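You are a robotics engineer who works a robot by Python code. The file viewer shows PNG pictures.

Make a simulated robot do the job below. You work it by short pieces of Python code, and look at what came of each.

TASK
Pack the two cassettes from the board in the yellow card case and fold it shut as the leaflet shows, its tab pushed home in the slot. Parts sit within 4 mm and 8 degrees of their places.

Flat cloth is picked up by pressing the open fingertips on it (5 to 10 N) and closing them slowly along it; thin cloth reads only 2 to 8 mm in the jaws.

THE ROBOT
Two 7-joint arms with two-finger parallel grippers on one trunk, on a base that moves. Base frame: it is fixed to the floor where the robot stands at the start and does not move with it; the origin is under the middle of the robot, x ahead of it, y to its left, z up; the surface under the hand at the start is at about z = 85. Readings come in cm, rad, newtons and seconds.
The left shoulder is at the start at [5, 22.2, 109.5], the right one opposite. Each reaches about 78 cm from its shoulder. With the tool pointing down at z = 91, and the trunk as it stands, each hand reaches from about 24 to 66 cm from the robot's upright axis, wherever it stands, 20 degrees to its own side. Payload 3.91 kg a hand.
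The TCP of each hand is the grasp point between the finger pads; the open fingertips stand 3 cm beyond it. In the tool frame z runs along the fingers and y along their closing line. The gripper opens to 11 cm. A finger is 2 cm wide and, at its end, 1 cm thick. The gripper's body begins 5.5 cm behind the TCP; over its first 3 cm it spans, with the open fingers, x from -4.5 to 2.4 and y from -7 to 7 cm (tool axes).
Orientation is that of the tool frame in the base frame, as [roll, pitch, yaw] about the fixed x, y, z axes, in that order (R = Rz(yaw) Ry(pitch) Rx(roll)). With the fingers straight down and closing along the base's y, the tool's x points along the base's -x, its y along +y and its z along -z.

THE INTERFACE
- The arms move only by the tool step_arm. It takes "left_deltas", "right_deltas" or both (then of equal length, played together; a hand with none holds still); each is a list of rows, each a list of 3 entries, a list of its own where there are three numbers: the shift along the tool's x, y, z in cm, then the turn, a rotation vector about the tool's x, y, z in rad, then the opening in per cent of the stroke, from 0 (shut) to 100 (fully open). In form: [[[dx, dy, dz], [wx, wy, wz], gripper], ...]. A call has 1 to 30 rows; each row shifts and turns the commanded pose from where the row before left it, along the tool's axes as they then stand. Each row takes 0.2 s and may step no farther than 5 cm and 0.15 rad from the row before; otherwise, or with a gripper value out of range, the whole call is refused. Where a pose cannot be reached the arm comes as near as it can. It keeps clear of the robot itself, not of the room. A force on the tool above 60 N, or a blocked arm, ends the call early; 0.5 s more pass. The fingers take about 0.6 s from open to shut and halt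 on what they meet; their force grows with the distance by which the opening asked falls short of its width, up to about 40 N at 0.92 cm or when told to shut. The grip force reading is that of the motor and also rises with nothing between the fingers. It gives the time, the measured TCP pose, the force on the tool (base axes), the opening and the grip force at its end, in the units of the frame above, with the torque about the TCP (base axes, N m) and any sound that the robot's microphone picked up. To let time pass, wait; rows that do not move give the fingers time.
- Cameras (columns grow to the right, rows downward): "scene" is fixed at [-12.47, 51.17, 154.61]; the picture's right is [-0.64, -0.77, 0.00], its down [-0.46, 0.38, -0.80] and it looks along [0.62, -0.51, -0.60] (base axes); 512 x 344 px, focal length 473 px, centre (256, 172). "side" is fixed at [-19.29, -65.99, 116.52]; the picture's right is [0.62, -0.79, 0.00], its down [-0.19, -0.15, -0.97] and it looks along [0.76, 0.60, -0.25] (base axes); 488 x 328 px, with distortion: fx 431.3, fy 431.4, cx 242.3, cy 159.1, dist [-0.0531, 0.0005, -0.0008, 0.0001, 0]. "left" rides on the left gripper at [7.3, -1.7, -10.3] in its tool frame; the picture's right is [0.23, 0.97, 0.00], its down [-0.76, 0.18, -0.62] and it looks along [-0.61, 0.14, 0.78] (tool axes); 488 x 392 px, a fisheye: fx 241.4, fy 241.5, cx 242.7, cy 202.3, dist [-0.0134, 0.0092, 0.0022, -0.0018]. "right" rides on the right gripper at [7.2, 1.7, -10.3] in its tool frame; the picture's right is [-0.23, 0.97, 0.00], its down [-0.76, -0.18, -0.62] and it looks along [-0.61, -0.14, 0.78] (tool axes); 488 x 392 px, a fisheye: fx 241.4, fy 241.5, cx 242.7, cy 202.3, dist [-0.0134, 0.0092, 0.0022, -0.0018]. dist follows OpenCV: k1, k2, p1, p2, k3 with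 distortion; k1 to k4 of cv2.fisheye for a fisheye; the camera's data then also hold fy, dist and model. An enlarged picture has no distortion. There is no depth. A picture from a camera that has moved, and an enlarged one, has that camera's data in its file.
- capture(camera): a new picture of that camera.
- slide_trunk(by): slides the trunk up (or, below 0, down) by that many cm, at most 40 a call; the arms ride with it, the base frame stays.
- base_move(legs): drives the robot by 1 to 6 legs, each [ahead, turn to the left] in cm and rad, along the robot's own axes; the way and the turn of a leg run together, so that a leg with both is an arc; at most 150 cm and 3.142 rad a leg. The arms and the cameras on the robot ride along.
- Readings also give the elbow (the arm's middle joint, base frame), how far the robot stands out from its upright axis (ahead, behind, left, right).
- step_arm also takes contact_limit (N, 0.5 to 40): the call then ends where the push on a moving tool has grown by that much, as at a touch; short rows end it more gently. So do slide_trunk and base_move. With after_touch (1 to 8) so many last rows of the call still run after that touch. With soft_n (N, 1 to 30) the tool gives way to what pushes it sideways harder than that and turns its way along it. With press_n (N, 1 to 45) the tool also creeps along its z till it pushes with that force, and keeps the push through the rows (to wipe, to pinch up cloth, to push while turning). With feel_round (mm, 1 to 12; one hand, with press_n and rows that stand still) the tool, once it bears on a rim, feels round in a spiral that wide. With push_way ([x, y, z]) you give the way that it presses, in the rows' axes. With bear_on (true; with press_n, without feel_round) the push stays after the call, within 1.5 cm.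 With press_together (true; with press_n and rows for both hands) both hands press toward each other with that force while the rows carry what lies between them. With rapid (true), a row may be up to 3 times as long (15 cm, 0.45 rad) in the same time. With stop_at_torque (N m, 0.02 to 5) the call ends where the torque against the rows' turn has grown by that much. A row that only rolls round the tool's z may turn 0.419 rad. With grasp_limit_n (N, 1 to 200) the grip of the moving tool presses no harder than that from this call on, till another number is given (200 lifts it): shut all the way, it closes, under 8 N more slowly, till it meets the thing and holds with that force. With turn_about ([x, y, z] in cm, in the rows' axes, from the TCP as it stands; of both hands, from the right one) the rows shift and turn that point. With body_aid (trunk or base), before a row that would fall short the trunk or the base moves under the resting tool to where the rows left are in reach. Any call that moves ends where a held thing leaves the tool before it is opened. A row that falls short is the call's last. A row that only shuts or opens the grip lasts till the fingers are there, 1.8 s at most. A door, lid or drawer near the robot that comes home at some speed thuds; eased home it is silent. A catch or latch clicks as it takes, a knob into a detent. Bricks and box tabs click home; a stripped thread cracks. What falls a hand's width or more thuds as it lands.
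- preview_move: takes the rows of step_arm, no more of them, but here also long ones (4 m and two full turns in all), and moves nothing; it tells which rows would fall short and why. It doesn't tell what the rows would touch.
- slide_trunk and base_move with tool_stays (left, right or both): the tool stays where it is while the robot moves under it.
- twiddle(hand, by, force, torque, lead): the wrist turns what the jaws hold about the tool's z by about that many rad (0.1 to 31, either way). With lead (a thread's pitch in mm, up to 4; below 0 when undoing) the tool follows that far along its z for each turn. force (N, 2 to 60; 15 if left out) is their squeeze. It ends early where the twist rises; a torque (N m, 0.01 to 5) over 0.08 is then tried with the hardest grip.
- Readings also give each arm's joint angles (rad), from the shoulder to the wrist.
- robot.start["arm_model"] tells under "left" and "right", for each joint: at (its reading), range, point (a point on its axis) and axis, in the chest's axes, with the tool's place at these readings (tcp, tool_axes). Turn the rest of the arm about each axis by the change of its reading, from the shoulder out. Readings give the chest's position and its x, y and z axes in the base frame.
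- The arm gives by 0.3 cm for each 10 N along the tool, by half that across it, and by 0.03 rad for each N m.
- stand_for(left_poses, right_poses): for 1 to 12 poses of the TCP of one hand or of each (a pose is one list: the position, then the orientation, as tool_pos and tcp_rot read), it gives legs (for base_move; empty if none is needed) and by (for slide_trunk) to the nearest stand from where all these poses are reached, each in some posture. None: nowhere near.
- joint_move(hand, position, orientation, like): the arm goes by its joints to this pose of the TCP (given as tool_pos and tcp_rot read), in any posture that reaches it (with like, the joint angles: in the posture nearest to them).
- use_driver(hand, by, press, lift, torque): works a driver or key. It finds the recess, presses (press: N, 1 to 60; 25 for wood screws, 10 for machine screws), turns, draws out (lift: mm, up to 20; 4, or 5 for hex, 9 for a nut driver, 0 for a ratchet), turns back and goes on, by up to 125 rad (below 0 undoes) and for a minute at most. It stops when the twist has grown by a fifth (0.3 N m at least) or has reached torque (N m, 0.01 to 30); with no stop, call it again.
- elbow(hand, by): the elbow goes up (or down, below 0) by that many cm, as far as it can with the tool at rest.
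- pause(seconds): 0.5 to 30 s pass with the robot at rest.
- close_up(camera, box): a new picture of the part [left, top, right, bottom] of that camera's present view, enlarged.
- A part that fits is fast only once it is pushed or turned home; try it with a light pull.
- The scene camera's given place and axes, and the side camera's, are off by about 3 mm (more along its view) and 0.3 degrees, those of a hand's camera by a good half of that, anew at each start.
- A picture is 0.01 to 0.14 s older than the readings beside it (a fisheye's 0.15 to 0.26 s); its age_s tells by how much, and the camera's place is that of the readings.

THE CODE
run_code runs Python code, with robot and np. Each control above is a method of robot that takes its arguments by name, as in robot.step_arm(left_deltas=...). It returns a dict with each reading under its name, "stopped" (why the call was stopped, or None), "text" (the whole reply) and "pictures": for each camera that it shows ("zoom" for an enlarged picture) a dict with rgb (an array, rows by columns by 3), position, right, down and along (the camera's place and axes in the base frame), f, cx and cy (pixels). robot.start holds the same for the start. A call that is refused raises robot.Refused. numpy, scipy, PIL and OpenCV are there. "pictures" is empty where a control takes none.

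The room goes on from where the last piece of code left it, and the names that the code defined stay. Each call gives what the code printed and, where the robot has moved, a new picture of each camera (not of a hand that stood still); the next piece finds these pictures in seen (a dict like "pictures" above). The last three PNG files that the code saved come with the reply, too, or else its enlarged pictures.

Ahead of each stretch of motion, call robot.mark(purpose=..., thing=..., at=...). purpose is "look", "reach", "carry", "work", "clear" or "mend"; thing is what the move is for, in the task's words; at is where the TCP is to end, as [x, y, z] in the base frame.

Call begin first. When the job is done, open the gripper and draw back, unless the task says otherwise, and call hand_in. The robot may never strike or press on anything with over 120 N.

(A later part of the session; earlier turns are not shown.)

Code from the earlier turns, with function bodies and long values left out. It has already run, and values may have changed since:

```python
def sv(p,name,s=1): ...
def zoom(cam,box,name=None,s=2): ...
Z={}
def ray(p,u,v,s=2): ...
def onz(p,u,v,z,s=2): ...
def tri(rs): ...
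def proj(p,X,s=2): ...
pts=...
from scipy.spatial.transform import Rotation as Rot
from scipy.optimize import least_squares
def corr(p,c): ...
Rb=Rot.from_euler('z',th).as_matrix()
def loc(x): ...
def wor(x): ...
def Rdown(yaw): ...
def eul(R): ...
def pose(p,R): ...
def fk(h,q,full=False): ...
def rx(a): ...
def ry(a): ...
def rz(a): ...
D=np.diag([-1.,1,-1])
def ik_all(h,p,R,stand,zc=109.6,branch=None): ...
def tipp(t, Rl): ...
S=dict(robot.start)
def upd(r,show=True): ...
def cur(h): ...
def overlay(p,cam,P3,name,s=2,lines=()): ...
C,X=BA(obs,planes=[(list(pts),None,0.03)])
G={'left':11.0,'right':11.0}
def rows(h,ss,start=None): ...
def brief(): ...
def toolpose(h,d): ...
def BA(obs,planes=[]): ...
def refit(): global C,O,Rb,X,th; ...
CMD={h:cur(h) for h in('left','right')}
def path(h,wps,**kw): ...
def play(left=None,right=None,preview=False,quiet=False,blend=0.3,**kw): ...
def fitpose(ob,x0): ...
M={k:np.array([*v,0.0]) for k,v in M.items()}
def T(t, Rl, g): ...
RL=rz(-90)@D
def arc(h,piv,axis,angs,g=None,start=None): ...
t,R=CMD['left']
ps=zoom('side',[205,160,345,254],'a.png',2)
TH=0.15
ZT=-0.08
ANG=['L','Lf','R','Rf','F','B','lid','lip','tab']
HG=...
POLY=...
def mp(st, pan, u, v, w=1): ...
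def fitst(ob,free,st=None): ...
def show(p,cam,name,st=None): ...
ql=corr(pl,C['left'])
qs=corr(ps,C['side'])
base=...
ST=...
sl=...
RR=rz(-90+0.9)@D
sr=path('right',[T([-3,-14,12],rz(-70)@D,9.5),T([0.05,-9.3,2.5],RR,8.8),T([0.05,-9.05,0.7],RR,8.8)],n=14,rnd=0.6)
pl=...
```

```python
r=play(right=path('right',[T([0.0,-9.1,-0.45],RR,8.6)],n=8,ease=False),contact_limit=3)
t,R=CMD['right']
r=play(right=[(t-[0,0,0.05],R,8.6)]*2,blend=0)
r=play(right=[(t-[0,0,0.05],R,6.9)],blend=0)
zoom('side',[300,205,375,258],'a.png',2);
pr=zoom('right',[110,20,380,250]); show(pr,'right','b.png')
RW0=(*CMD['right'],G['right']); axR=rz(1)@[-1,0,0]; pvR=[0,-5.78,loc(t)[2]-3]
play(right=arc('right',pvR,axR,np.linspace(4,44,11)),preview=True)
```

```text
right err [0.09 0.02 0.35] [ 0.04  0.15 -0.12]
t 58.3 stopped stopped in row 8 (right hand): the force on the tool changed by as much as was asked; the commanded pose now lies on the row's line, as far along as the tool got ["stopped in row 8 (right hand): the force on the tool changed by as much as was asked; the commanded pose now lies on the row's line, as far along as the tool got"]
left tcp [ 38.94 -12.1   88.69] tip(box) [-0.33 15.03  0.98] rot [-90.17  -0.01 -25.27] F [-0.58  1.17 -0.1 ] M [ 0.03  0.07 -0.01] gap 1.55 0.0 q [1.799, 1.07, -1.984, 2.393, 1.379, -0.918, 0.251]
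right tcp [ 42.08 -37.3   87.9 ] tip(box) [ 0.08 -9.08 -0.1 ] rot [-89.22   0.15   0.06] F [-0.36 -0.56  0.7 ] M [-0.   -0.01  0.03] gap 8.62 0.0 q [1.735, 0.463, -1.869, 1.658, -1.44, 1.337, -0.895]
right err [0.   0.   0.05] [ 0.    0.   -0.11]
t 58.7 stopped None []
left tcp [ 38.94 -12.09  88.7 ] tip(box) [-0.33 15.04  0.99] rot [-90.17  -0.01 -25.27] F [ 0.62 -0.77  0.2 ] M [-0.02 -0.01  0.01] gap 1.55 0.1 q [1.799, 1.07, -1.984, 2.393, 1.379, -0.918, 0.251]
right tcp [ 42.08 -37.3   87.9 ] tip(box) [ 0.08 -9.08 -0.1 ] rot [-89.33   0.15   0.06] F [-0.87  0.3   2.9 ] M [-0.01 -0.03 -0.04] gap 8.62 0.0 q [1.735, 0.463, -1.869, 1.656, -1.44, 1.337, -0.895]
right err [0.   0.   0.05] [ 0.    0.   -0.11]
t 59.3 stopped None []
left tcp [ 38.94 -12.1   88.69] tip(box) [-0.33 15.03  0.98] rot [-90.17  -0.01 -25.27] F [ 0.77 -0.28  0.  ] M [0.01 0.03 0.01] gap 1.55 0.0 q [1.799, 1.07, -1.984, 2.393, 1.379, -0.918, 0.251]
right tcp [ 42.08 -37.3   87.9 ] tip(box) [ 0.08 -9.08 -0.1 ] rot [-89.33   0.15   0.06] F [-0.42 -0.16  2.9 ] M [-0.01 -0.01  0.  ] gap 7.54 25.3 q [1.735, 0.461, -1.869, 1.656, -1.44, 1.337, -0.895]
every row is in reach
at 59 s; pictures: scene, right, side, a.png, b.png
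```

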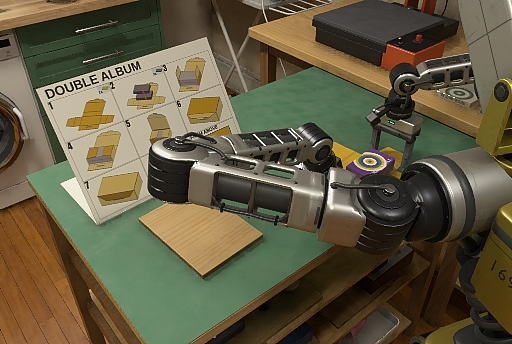

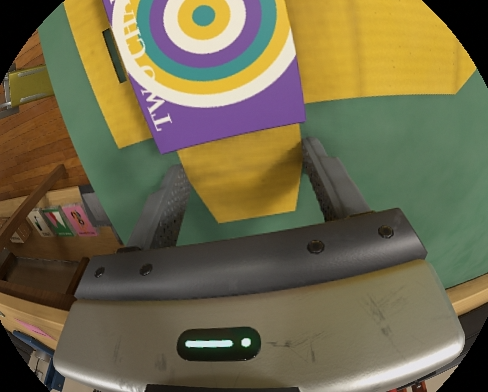

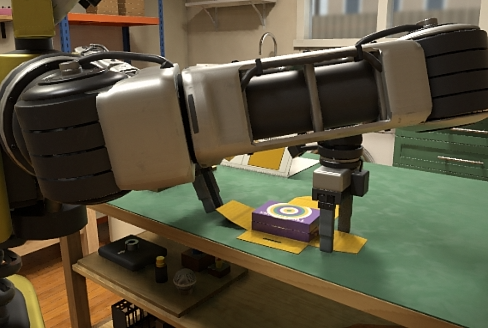

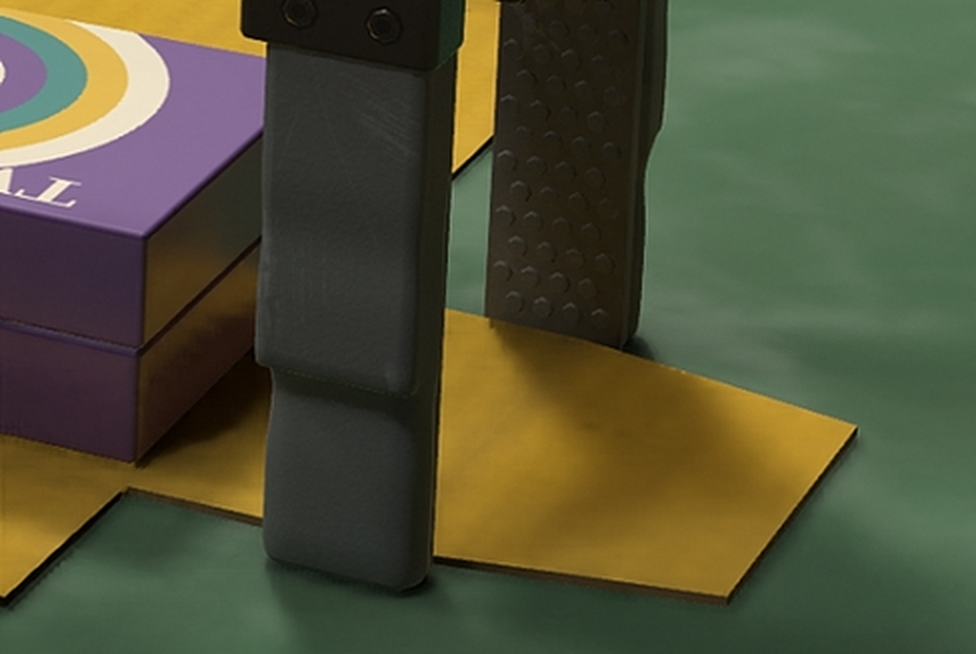

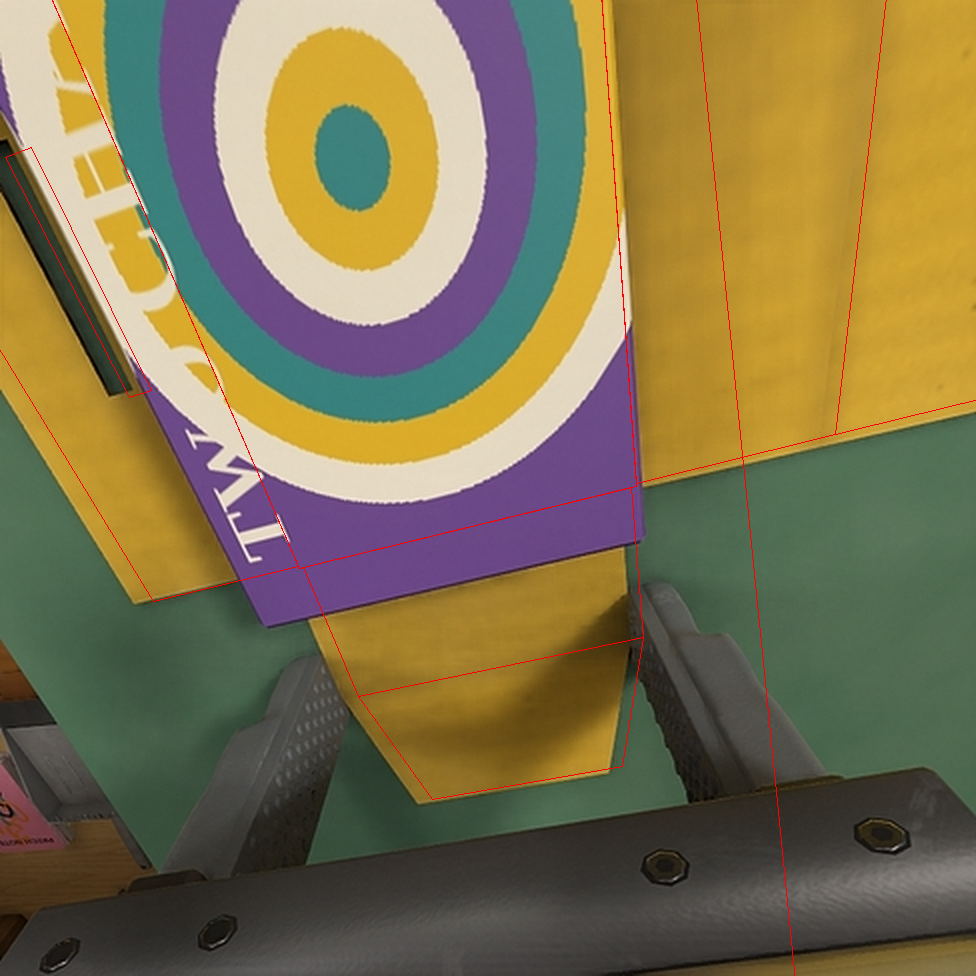

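```python
ss=arc('right',pvR,axR,[2,5,9,14,19,24,29,34,38.5,42,44],start=RW0)
robot.mark(purpose='work',thing='right side wall of the case',at=list(ss[-1][0]))
r=play(right=ss,blend=0)
ps=zoom('side',[205,150,385,271],'a.png',2);
```

```text
right err [-0.08 -0.04  0.15] [ 0.16 -0.38  0.29]
t 61.9 stopped None []
left tcp [ 38.95 -12.1   88.69] tip(box) [-0.32 15.03  0.98] rot [-90.17  -0.01 -25.27] F [ 0.51  0.05 -0.2 ] M [ 0.01 -0.    0.  ] gap 1.55 0.0 q [1.799, 1.07, -1.984, 2.393, 1.379, -0.918, 0.251]
right tcp [ 41.63 -34.4   89.46] tip(box) [ 0.01 -8.22  2.3 ] rot [-89.56  -1.03 -43.82] F [-0.25 -0.48 -0.6 ] M [ 0.02  0.03 -0.04] gap 7.54 25.8 q [1.854, -0.026, -2.089, 1.621, -1.662, 1.721, -0.483]
at 62 s; pictures: scene, right, side, a.png
```

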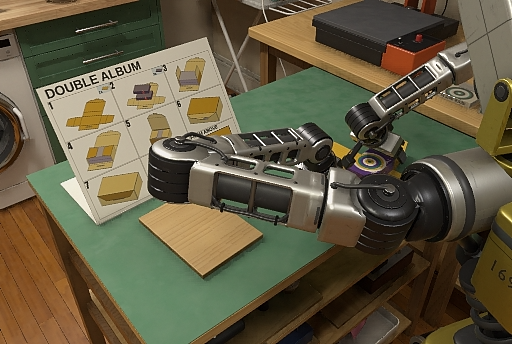

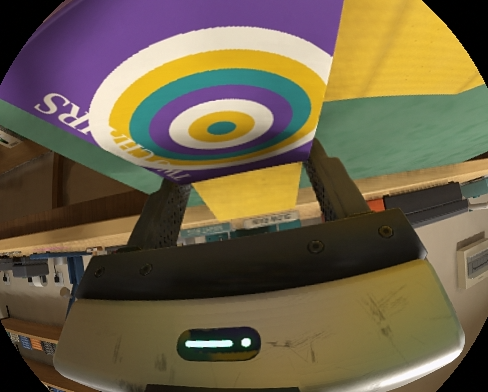

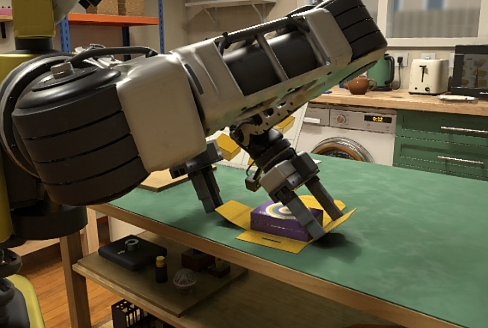

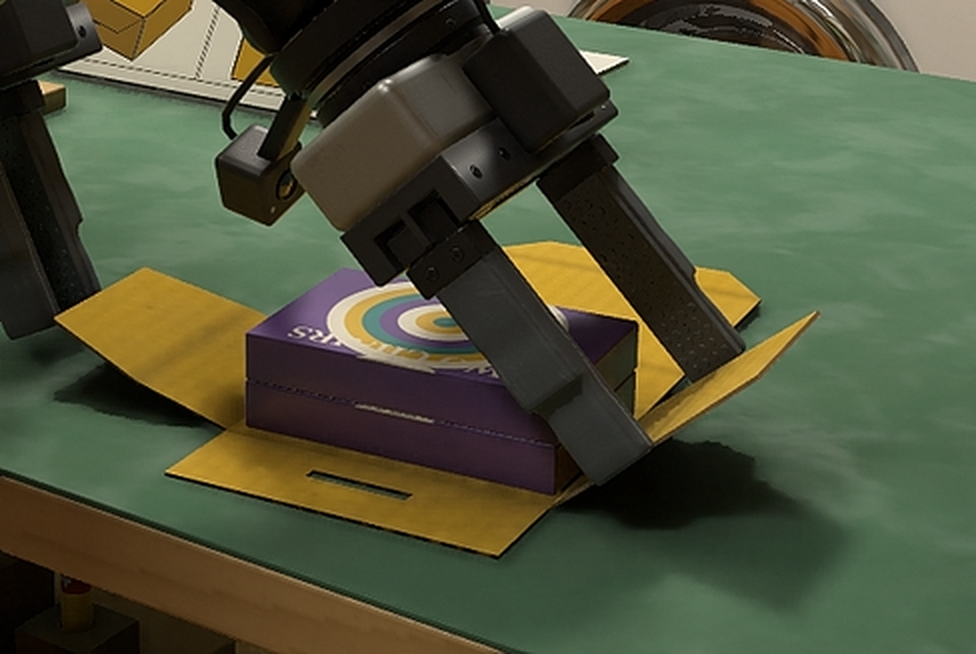

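```python
t,R=CMD['right']
robot.mark(purpose='clear',thing='right side wall of the case',at=list(t))
play(right=[(t,R,9.2)],blend=0,quiet=True)
RR=rz(-90)@D
sr=path('right',[T([0.05,-11,4.2],rx(-20)@RR,9.2),T([0.1,-15.0,3.6],rx(10)@RR,5),T([0.1,-15,0.9],rx(25)@RR,1.5)],n=12,rnd=0.8)
if play(right=sr,preview=True):
    robot.mark(purpose='reach',thing='right side flap of the case',at=list(sr[-1][0]))
    r=play(right=sr)
    ps=zoom('side',[205,150,385,271],'a.png',2);
    pr=zoom('right',[110,0,380,230],'b.png')
```

```text
every row is in reach
right err [-0.08 -0.04  0.08] [-0.15 -0.36  0.11]
t 65.4 stopped None []
left tcp [ 38.95 -12.1   88.7 ] tip(box) [-0.32 15.03  0.99] rot [-90.17  -0.01 -25.27] F [ 0.15 -0.52  0.6 ] M [-0.02  0.03 -0.01] gap 1.55 0.1 q [1.801, 1.07, -1.984, 2.393, 1.381, -0.92, 0.251]
right tcp [ 42.79 -44.49  88.7 ] tip(box) [  0.04 -15.04   0.98] rot [-89.76  -0.27  24.81] F [ 0.2  -0.02 -0.4 ] M [-0.02  0.03  0.02] gap 1.51 0.0 q [1.6, 0.689, -1.733, 1.41, -1.096, 1.337, -1.407]
at 65 s; pictures: scene, right, side, a.png, b.png
```

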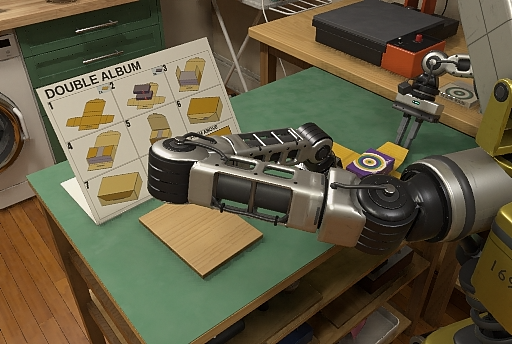

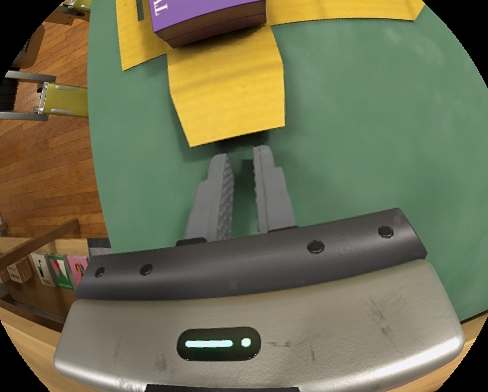

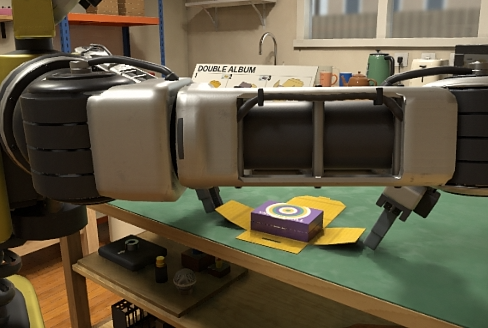

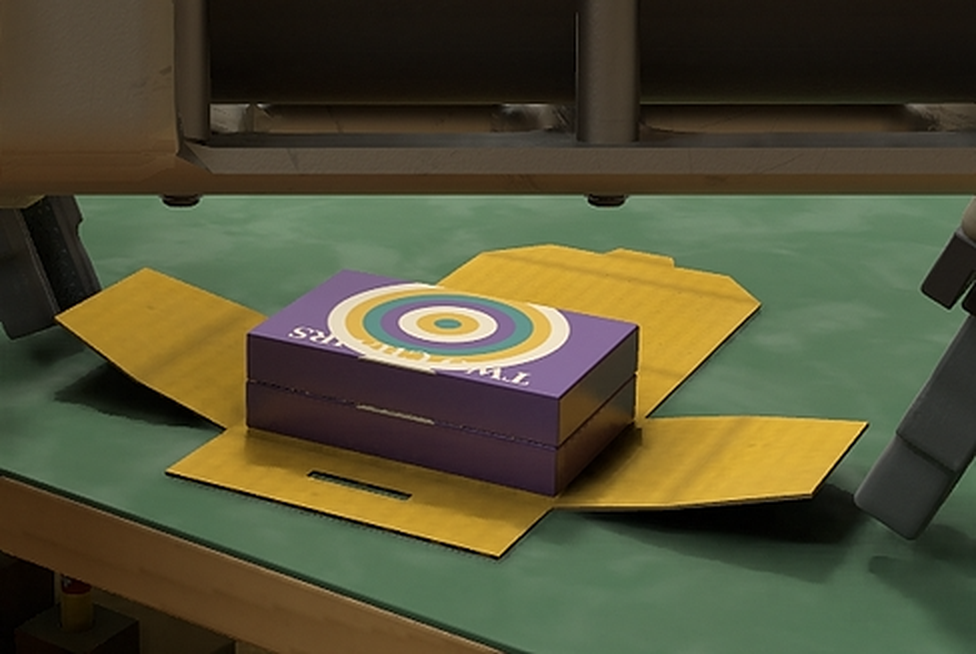

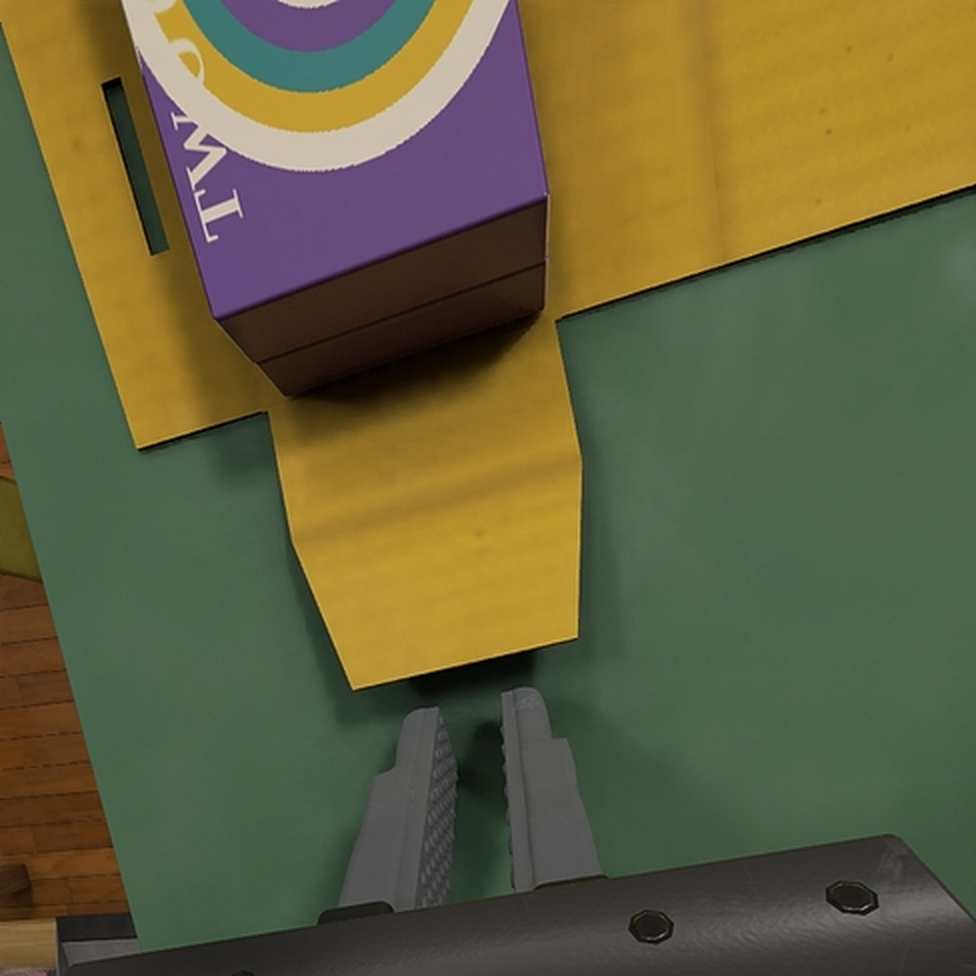

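```python
qs=corr(ps,C['side']); qr=corr(pr,C['right'])
ob=[(qs,('F',-7.69,5.69),(164,472)),(qs,('F',-7.69,-5.69),(499,555)),(qs,('lid',16.02,-5.69),(762,302)),(qs,('lip',18.2,3.73),(553,244)),(qs,('Lf',-2.92,13.51),(54,317)),(qs,('Lf',2.92,13.51),(146,267)),(qs,('Rf',-2.92,-13.51),(811,494)),(qs,('Rf',2.92,-13.51),(868,421)),
(qr,('F',-7.69,-5.69),(136,448)),(qr,('Rf',-2.92,-13.51),(353,690)),(qr,('Rf',2.92,-13.51),(578,638)),(qr,('base',3.8,-5.72),(556,321)),(qr,('base',-3.8,-5.72),(268,412))]
ST=fitst(ob,['u','v','yaw','L','R'])
print(mp(ST,'Lf',0,13.51,-1),mp(ST,'Rf',0,-13.51,-1))
for uv,z in(((287,397),.07),((543,308),.07),((216,320),3.3),((548,193),3.3)): print(loc(onz(qr,*uv,85+z)))
print(loc(onz(qr,556,321,85.07)),loc(onz(qr,268,412,85.07)))
```

```text
{'u': -0.12, 'v': 0.07, 'yaw': 0.35, 'L': 15.62, 'R': 13.35} res [ 2. -2. -1. -1. -1.  1. -2.  1.  2.  0.  1.  0. -2. -0. -1.  2.  6.  2.  1. -2. -3. -1. -4.  3.  3. -1.]
[-0.2  13.31  2.01] [ -0.04 -13.25   1.71]
[-3.36 -5.47  0.07]
[ 3.56 -5.25  0.07]
[-3.47 -5.46  3.3 ]
[ 3.59 -5.21  3.3 ]
[ 3.83 -5.6   0.07] [-3.97 -5.67  0.07]
at 65 s; pictures: none, as the robot has not moved
```

```python
def B2(p): return rz(ST['yaw'])@np.array(p,float)+[ST['u'],ST['v'],0]
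def sideE(sg,ve,ze,tilt,g):   # pose from the finger's inner bottom edge
    t=np.radians(tilt); return T(B2([0,sg*(ve+np.cos(t)),ze-np.sin(t)]),rz(ST['yaw'])@rx(-sg*tilt)@RL,g)
def chain(a,b,r):
    a,c=np.radians(a),np.radians(a+b); return np.array([5.75+3.65*np.cos(a)+r*np.cos(c)+0.075*np.sin(c),3.65*np.sin(a)+r*np.sin(c)-0.075*np.cos(c)])
f25=np.array([np.sin(np.radians(25)),np.cos(np.radians(25))])
E=[np.array([13.5,0.98]),np.array([12.95,0.92])]
for a,b,s_ in [(16,3,1.2),(22,7,1.25),(29,11,1.3),(36,15,1.35),(43,17,1.4)]: E.append(chain(a,b,4.1)-s_*f25)
for a,b,r_ in [(50,17,2.68),(58,16,2.65),(66,15,2.62),(74,15,2.6),(81,15,2.6),(86,15,2.6)]: E.append(chain(a,b,r_))
print(np.array(E))
sl=[sideE(1,*e,25,2.5) for e in E]; sr=[sideE(-1,*e,25,2.5) for e in E]
if play(left=sl,right=sr,preview=True):
    robot.mark(purpose='work',thing='side walls of the case',at=list(sl[-1][0]))
    r=play(left=sl,right=sr)
    ps=zoom('side',[205,150,385,271],'a.png',2);
    pr=zoom('right',[110,0,380,230],'b.png')
```

```text
[[13.5   0.98]
 [12.95  0.92]
 [12.65  1.18]
 [12.23  2.16]
 [11.58  3.17]
 [10.77  4.06]
 [ 9.94  4.73]
 [ 9.21  5.23]
 [ 8.49  5.62]
 [ 7.72  5.91]
 [ 6.88  6.11]
 [ 6.12  6.2 ]
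 [ 5.58  6.21]]
every row is in reach
left err [-0.02  0.14 -0.07] [-0.03 -0.03 -0.07]
right err [-0.05  0.09  0.03] [-0.26 -0.43  0.14]
t 68.4 stopped None []
left tcp [ 39.98 -20.39  93.43] tip(box) [-0.17  6.69  5.71] rot [-89.76  -0.15 -25.04] F [ 0.46 -0.35  0.7 ] M [ 0.02 -0.02  0.  ] gap 2.52 0.2 q [1.866, 0.747, -1.848, 2.203, 1.539, -0.974, 0.382]
right tcp [ 41.71 -35.85  93.53] tip(box) [-0.11 -6.34  5.8 ] rot [-89.39  -0.16  24.7 ] F [-1.1   0.02 -0.6 ] M [ 0.    0.01 -0.02] gap 2.5 0.0 q [1.684, 0.607, -1.688, 1.599, -1.094, 1.312, -1.127]
at 68 s; pictures: scene, right, left, side, a.png, b.png
```

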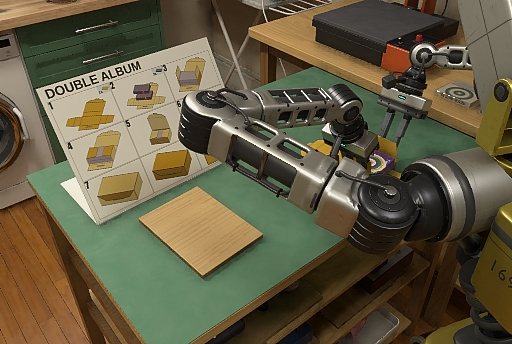

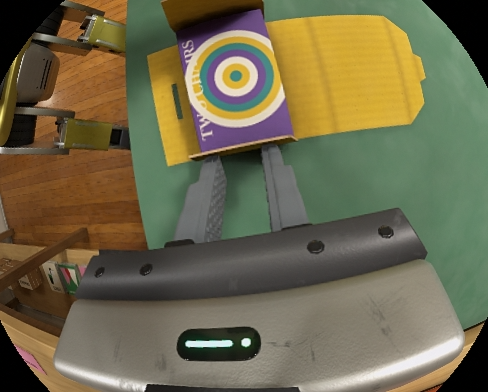

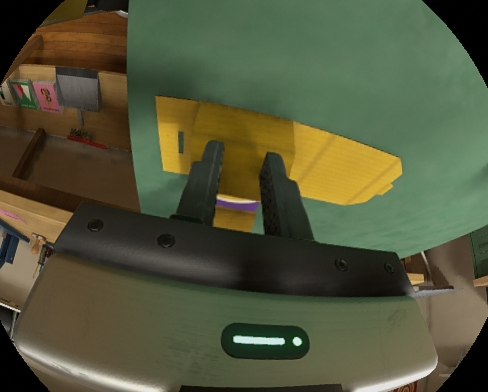

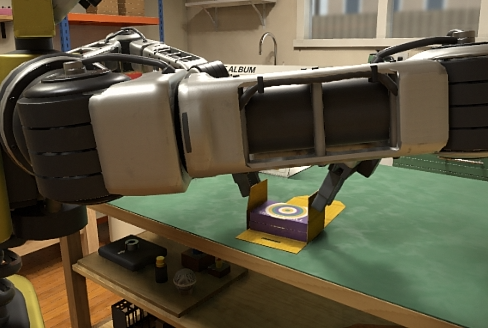

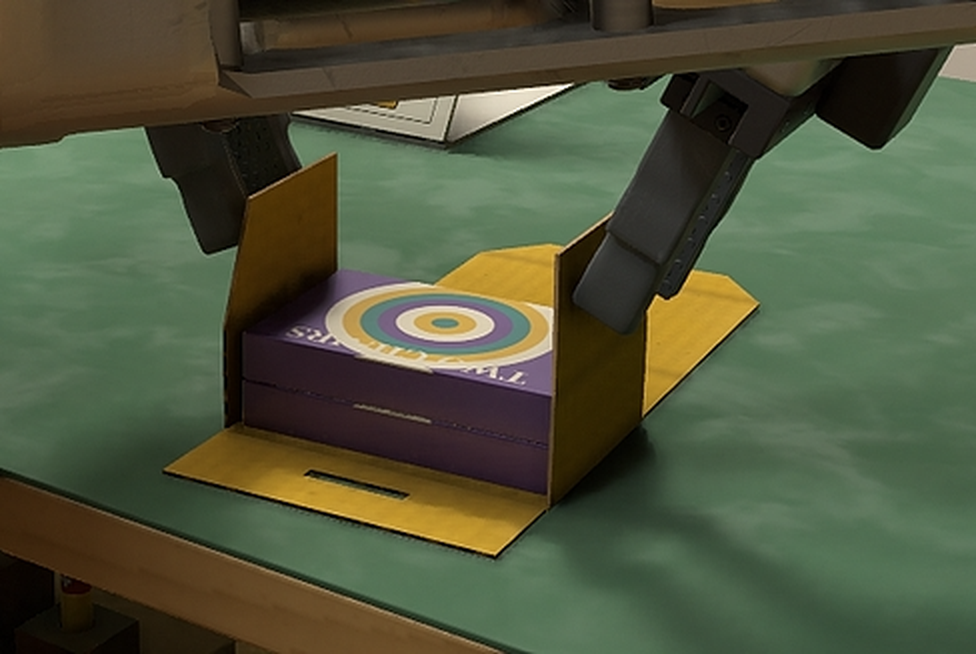

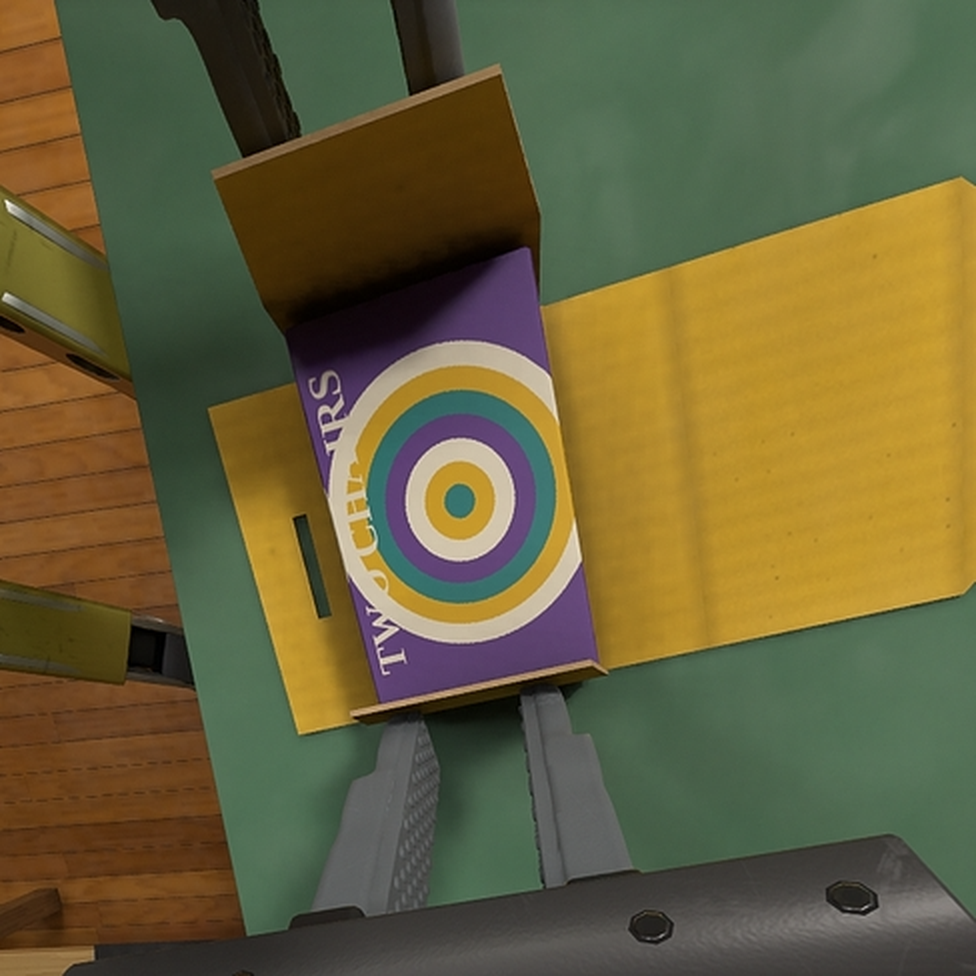

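```python
def flapE(a,c,rc,tilt):
    H=np.array([5.75+3.65*np.cos(np.radians(a)),3.65*np.sin(np.radians(a))]); d=np.array([np.cos(np.radians(c)),np.sin(np.radians(c))]); n=np.array([d[1],-d[0]])
    e=np.array([-np.cos(np.radians(tilt)),np.sin(np.radians(tilt))]); ctr=H+rc*d+(0.075+abs(e@n))*n
    print(c,'contact r',round(rc-np.sign(e@n)*(e@d),2),ctr)
    return (*(ctr+e),tilt)
EE=[flapE(*a) for a in [(90,109,2.0,27),(92,118,1.95,30),(93,128,2.0,33),(93,138,2.15,36),(93,148,2.5,39),(93,157,2.9,42),(93,166,3.2,45),(93,174,3.4,47),(93,179,3.5,48)]]
sl=[sideE(1,*e,2.5) for e in EE]; sr=[sideE(-1,*e,2.5) for e in EE]
if play(left=sl,right=sr,preview=True):
    robot.mark(purpose='work',thing='side flaps of the case',at=list(sl[-1][0]))
    r=play(left=sl,right=sr)
    ps=zoom('side',[232,180,352,260],'a.png',2);
    pr=zoom('right',[130,40,400,250],'b.png')
```

```text
109 contact r 2.72 [5.83 5.79]
118 contact r 2.8 [5.24 5.65]
128 contact r 2.95 [4.64 5.47]
138 contact r 3.14 [4.08 5.22]
148 contact r 1.51 [3.54 5.14]
157 contact r 1.95 [3.05 5.15]
166 contact r 2.34 [2.6  4.99]
174 contact r 2.65 [2.25 4.73]
179 contact r 2.82 [2.07 4.51]
every row is in reach
left err [ 0.1  -0.02  0.08] [-0.18 -0.04  0.06]
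right err [-0.08 -0.03  0.08] [ 0.02 -0.02 -0.05]
t 70.6 stopped None []
left tcp [ 40.5  -23.96  91.6 ] tip(box) [-0.03  2.12  4.6 ] rot [-89.74  -0.32 -48.18] F [-0.46  0.35  1.2 ] M [ 0.    0.02 -0.03] gap 2.52 0.0 q [1.614, 0.846, -1.826, 2.253, 1.031, -0.609, 0.567]
right tcp [ 41.3  -32.54  91.6 ] tip(box) [-0.18 -2.03  4.59] rot [-89.78   0.21  48.01] F [-0.51 -0.05  0.8 ] M [-0.   -0.01 -0.02] gap 2.5 0.1 q [1.461, 0.639, -1.58, 1.531, -0.841, 1.208, -1.34]
at 71 s; pictures: scene, right, left, side, a.png, b.png
```

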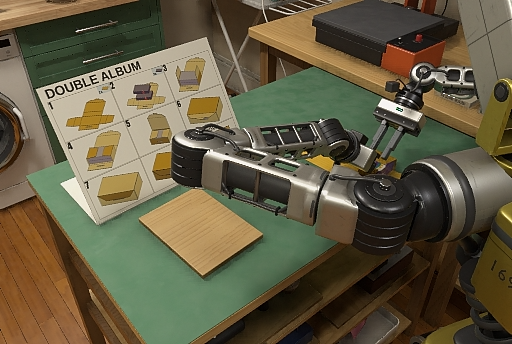

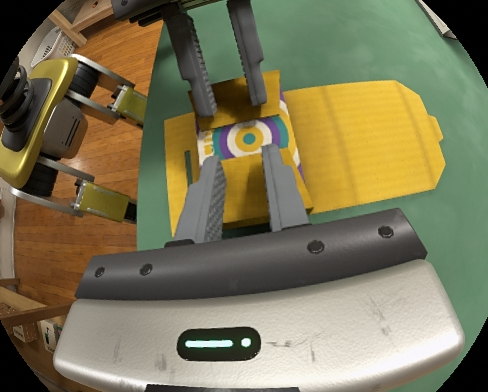

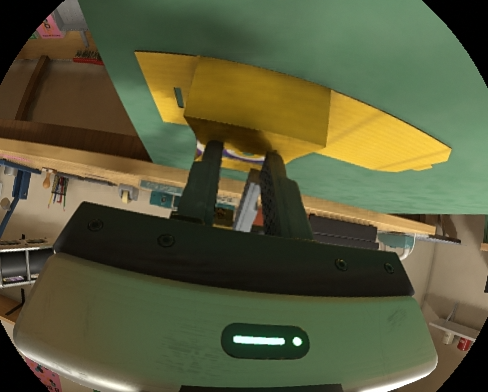

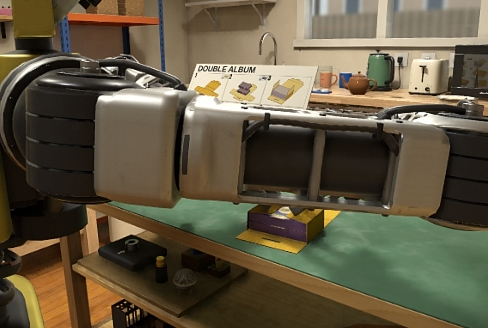

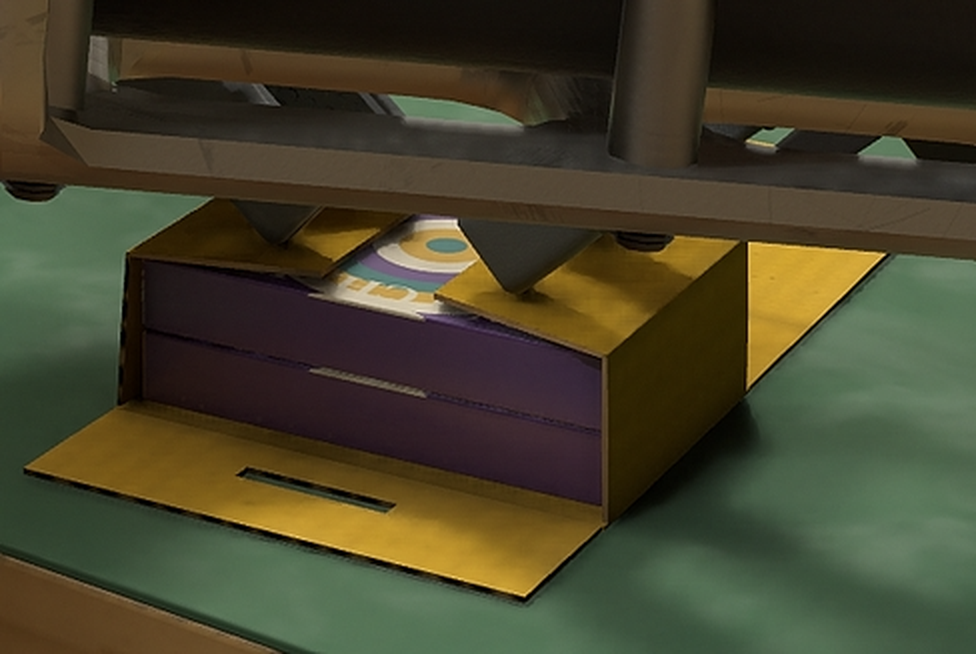

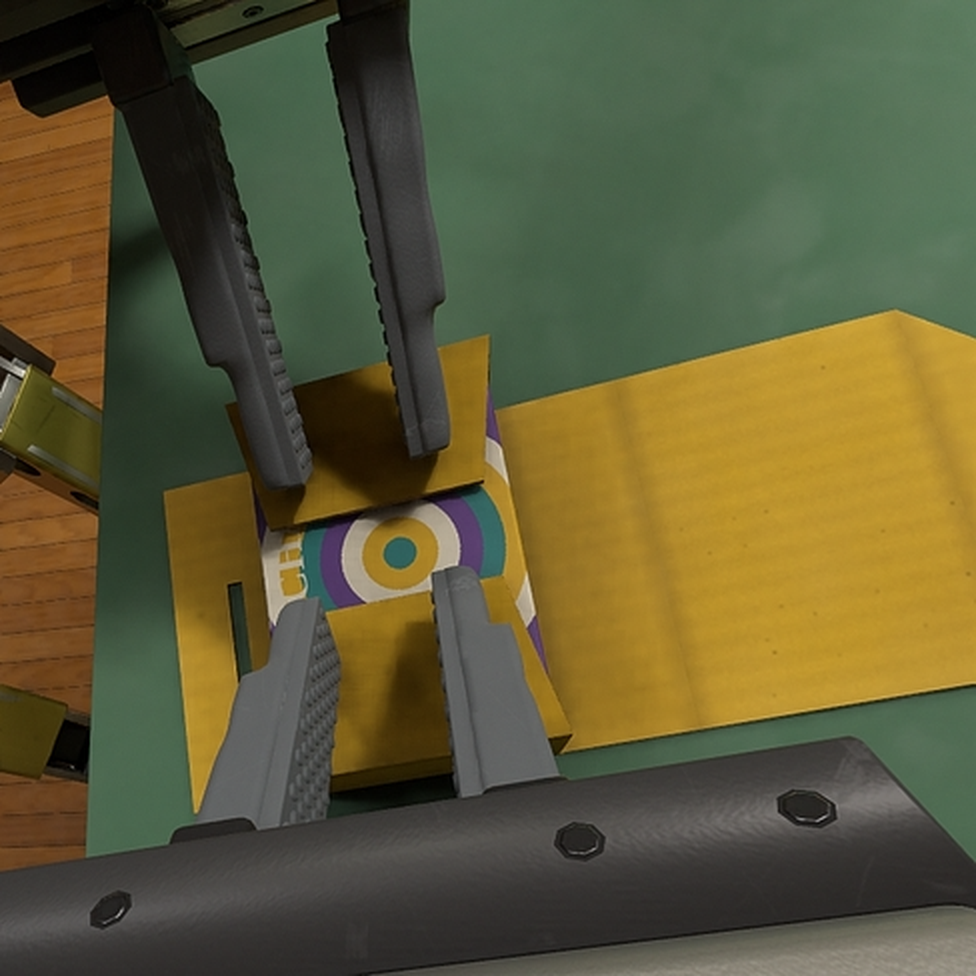

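```python
def way(h,d): return [float(v) for v in CMD[h][1].T@(Rb@np.array(d,float)/np.linalg.norm(d))]
robot.mark(purpose='work',thing='hold the case down',at=list(CMD['right'][0]-[0,0,0.3]))
r=play(right=[(*CMD['right'],2.5)],press_n=14,push_way=way('right',[0,0,-1]),bear_on=True)
RF=rz(-25)@rx(0.7)@D
def corner(pt,Rl,g,sx,sy):  # pose that puts the pad corner (sx*1, sy*g/2, 3) at pt
    return T(np.array(pt)-Rl@[sx*1.0,sy*g/2,0],Rl,g)
pF=corner([-8.5,0.8,0.6],RF,8.5,-1,-1)
ss=path('left',[T([-0.1,4.2,6.8],rx(-45)@RL,2.5),T([-1.5,8,8.2],rx(-32)@rz(-75)@D,3),T([-7,7,6.5],rx(-8)@rz(-38)@D,7),pF],rnd=0.7)
if play(left=ss,preview=True):
    robot.mark(purpose='reach',thing='front wall of the case',at=list(pF[0]))
    r=play(left=ss)
    ps=zoom('side',[222,180,342,260],'a.png',2);
    pr=zoom('right',[110,20,380,250],'b.png')
    pl=zoom('left',[90,60,360,250]); show(pl,'left','c.png')
```

```text
right err [ 0.08  0.07 -0.04] [ 0.27 -0.25 -0.05]
t 71.2 stopped None ['right_still pressing with: 14']
left tcp [ 40.48 -23.91  91.59] tip(box) [-0.05  2.17  4.59] rot [-89.74  -0.32 -48.18] F [-0.28  0.23 -0.1 ] M [0.   0.03 0.01] gap 2.52 0.2 q [1.614, 0.848, -1.826, 2.253, 1.031, -0.609, 0.567]
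right tcp [ 41.43 -32.44  91.5 ] tip(box) [-0.04 -1.94  4.5 ] rot [-89.59   0.02  48.24] F [-0.28  0.23  7.6 ] M [0.15 0.03 0.01] gap 2.5 0.2 q [1.454, 0.637, -1.58, 1.527, -0.843, 1.204, -1.347]
every row is in reach
left err [-0.04  0.12 -0.07] [ 0.09  0.03 -0.1 ]
t 74.2 stopped None ['right_still pressing with: 14']
left tcp [ 32.84 -23.97  88.58] tip(box) [-7.65  5.2   0.58] rot [-25.1   -0.28   0.73] F [-0.37  0.34 -1.4 ] M [ 0.02 -0.03  0.01] gap 8.33 0.1 q [1.861, 0.232, -1.909, 2.0, 1.73, -1.227, 1.723]
right tcp [ 41.48 -32.48  91.45] tip(box) [ 0.01 -1.97  4.47] rot [-89.52   0.05  48.76] F [-0.48  0.25 13.8 ] M [ 0.19  0.1  -0.04] gap 2.5 0.0 q [1.447, 0.637, -1.576, 1.52, -0.838, 1.204, -1.358]
at 74 s; pictures: scene, left, side, a.png, b.png, c.png
```

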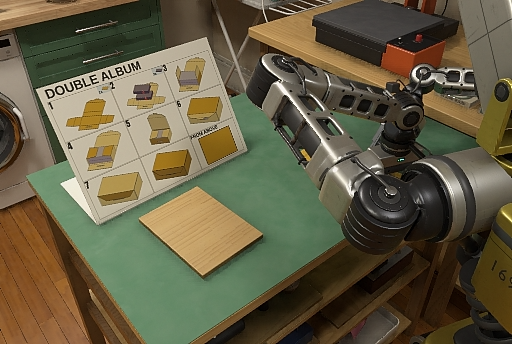

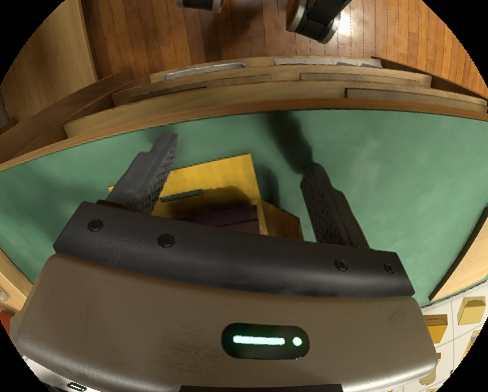

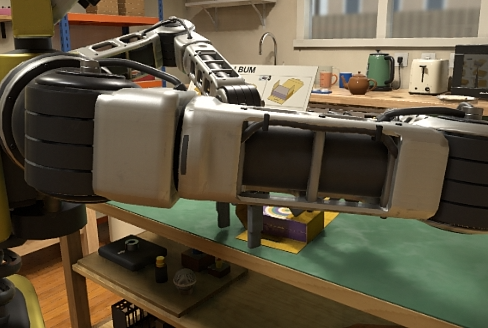

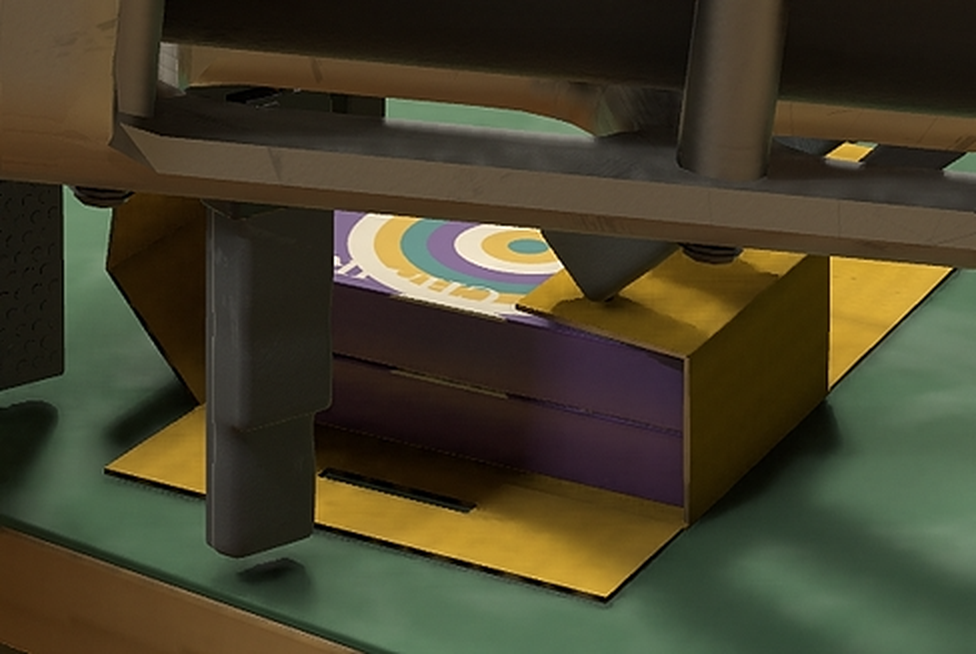

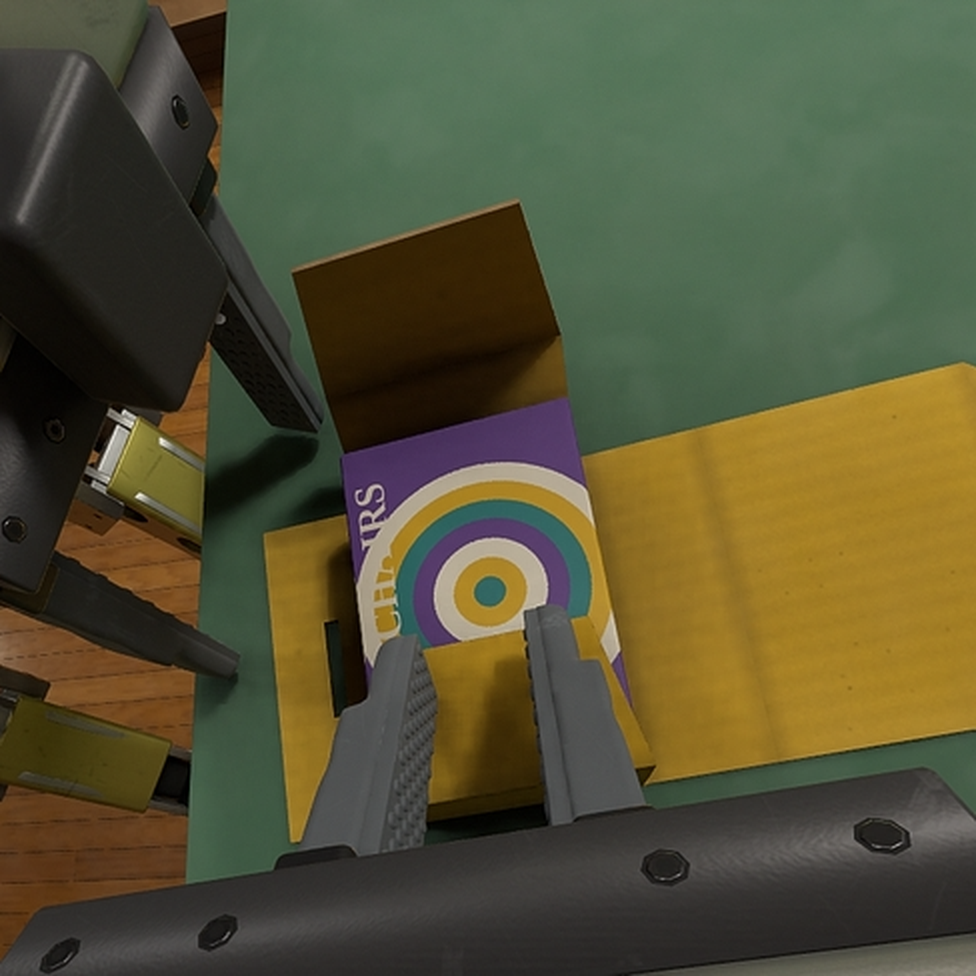

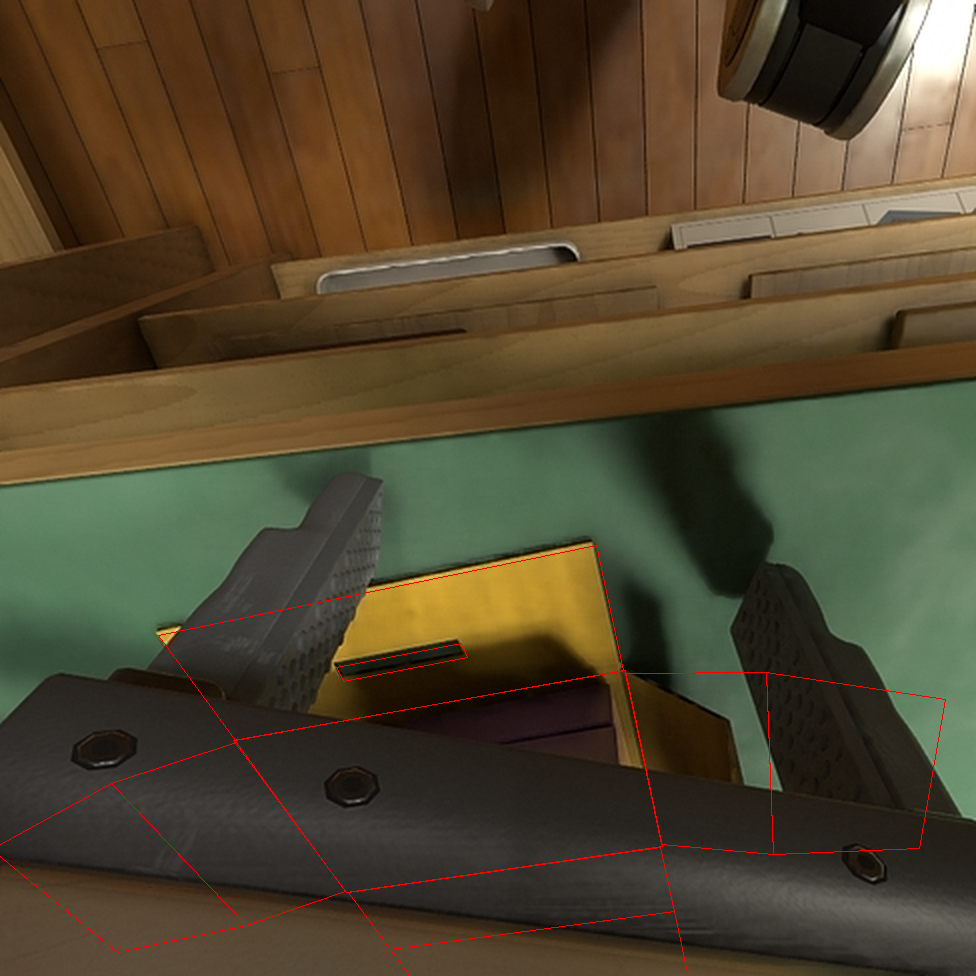

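```python
qs=corr(ps,C['side']); qr=corr(pr,C['right']); ql=corr(pl,C['left'])
ST.update(L=65,Lf=50,R=92,Rf=90)
ob=[(qs,('F',-7.69,5.69),(104,468)),(qs,('F',-7.69,-5.69),(608,597)),(qs,('L',-3.8,9.4,-1),(106,265)),
(qr,('F',-7.69,5.69),(263,534)),(qr,('F',-7.69,-5.69),(289,842)),(qr,('lid',16.02,5.69),(965,362)),(qr,('Lf',-2.92,13.51),(292,273)),(qr,('Lf',2.92,13.51),(520,205)),(qr,('L',3.8,9.4),(560,335)),
(ql,('F',-7.69,5.69),(592,542)),(ql,('F',-7.69,-5.69),(155,630)),(ql,('L',-3.8,9.4,-1),(728,719))]
ST=fitst(ob,['u','v','yaw','L','Lf'])
print(loc(onz(ql,592,542,85.07)),loc(onz(ql,155,630,85.07)))
```

```text
{'u': -0.22, 'v': 0.16, 'yaw': 0.72, 'L': 52.61, 'Lf': 34.28} res [ 1.  1. -1. -2.  1. -1.  4.  7.  6.  4. -8.  7.  0.  2. -4. -1. -1.  7.  5. -2.  4.  3.  7.  5.]
[-7.96  5.62  0.07] [-7.93 -5.66  0.07]
at 74 s; pictures: none, as the robot has not moved
```

```python
def cpt(h,sx,sy):
    p,R=cur(h); return loc(p+R@[sx,sy*S[h+'_finger_gap']/2,3])
r=play(left=path('left',[corner([-8.25,0.8,-0.4],RF,8.5,-1,-1)],n=7,ease=False),contact_limit=3)
print(cpt('left',-1,-1),cpt('left',1,-1),cpt('left',-1,1))
t,R=CMD['left']
robot.mark(purpose='work',thing='front wall of the case',at=list(t+Rb@[4.5,0,3.3]))
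r=play(left=[(t+Rb@[0.12,0,-0.03],R,8.5),(t+Rb@[0.2,0,-0.03],R,8.5)],press_n=6,push_way=way('left',[1,0,0]))
print(cpt('left',-1,-1))
ps=zoom('side',[232,215,292,255],'a.png',2);
pr=zoom('right',[120,110,220,210],'b.png')
```

```text
left err [-0.22  0.01  0.36] [-0.41 -0.04 -0.27]
t 76.0 stopped stopped in row 7 (left hand): the force on the tool changed by as much as was asked; the commanded pose now lies on the row's line, as far along as the tool got ['right_still pressing with: 14', "stopped in row 7 (left hand): the force on the tool changed by as much as was asked; the commanded pose now lies on the row's line, as far along as the tool got"]
left tcp [ 32.92 -24.08  88.01] tip(box) [-7.58  5.06  0.01] rot [-25.27  -0.29   0.22] F [ 0.69 -0.17  1.2 ] M [-0.   -0.03  0.  ] gap 8.6 0.0 q [1.847, 0.236, -1.916, 2.0, 1.712, -1.216, 1.719]
right tcp [ 41.36 -32.45  91.24] tip(box) [-0.11 -1.92  4.26] rot [-89.52   0.05  48.76] F [-0.81 -1.02 14.4 ] M [ 0.25  0.08 -0.01] gap 2.5 0.1 q [1.447, 0.637, -1.576, 1.52, -0.838, 1.204, -1.358]
[-8.51  0.74 -0.01] [-10.32   1.6   -0.02] [-4.84  8.52  0.04]
left err [0.23 0.13 0.09] [-0.07  0.15 -0.  ]
t 76.7 stopped None ['right_still pressing with: 14']
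left tcp [ 33.33 -23.91  88.07] tip(box) [-7.16  5.18  0.07] rot [-25.27  -0.14   0.16] F [-2.42  0.86  1.2 ] M [-0.06  0.08 -0.09] gap 8.6 0.4 q [1.845, 0.248, -1.92, 1.991, 1.712, -1.216, 1.7]
right tcp [ 41.35 -32.45  91.25] tip(box) [-0.12 -1.92  4.27] rot [-89.52   0.05  48.76] F [-0.42  0.75 14.2 ] M [0.22 0.1  0.02] gap 2.5 0.0 q [1.447, 0.637, -1.576, 1.52, -0.838, 1.204, -1.358]
[-8.1   0.87  0.06]
at 77 s; pictures: scene, left, side, a.png, b.png
```

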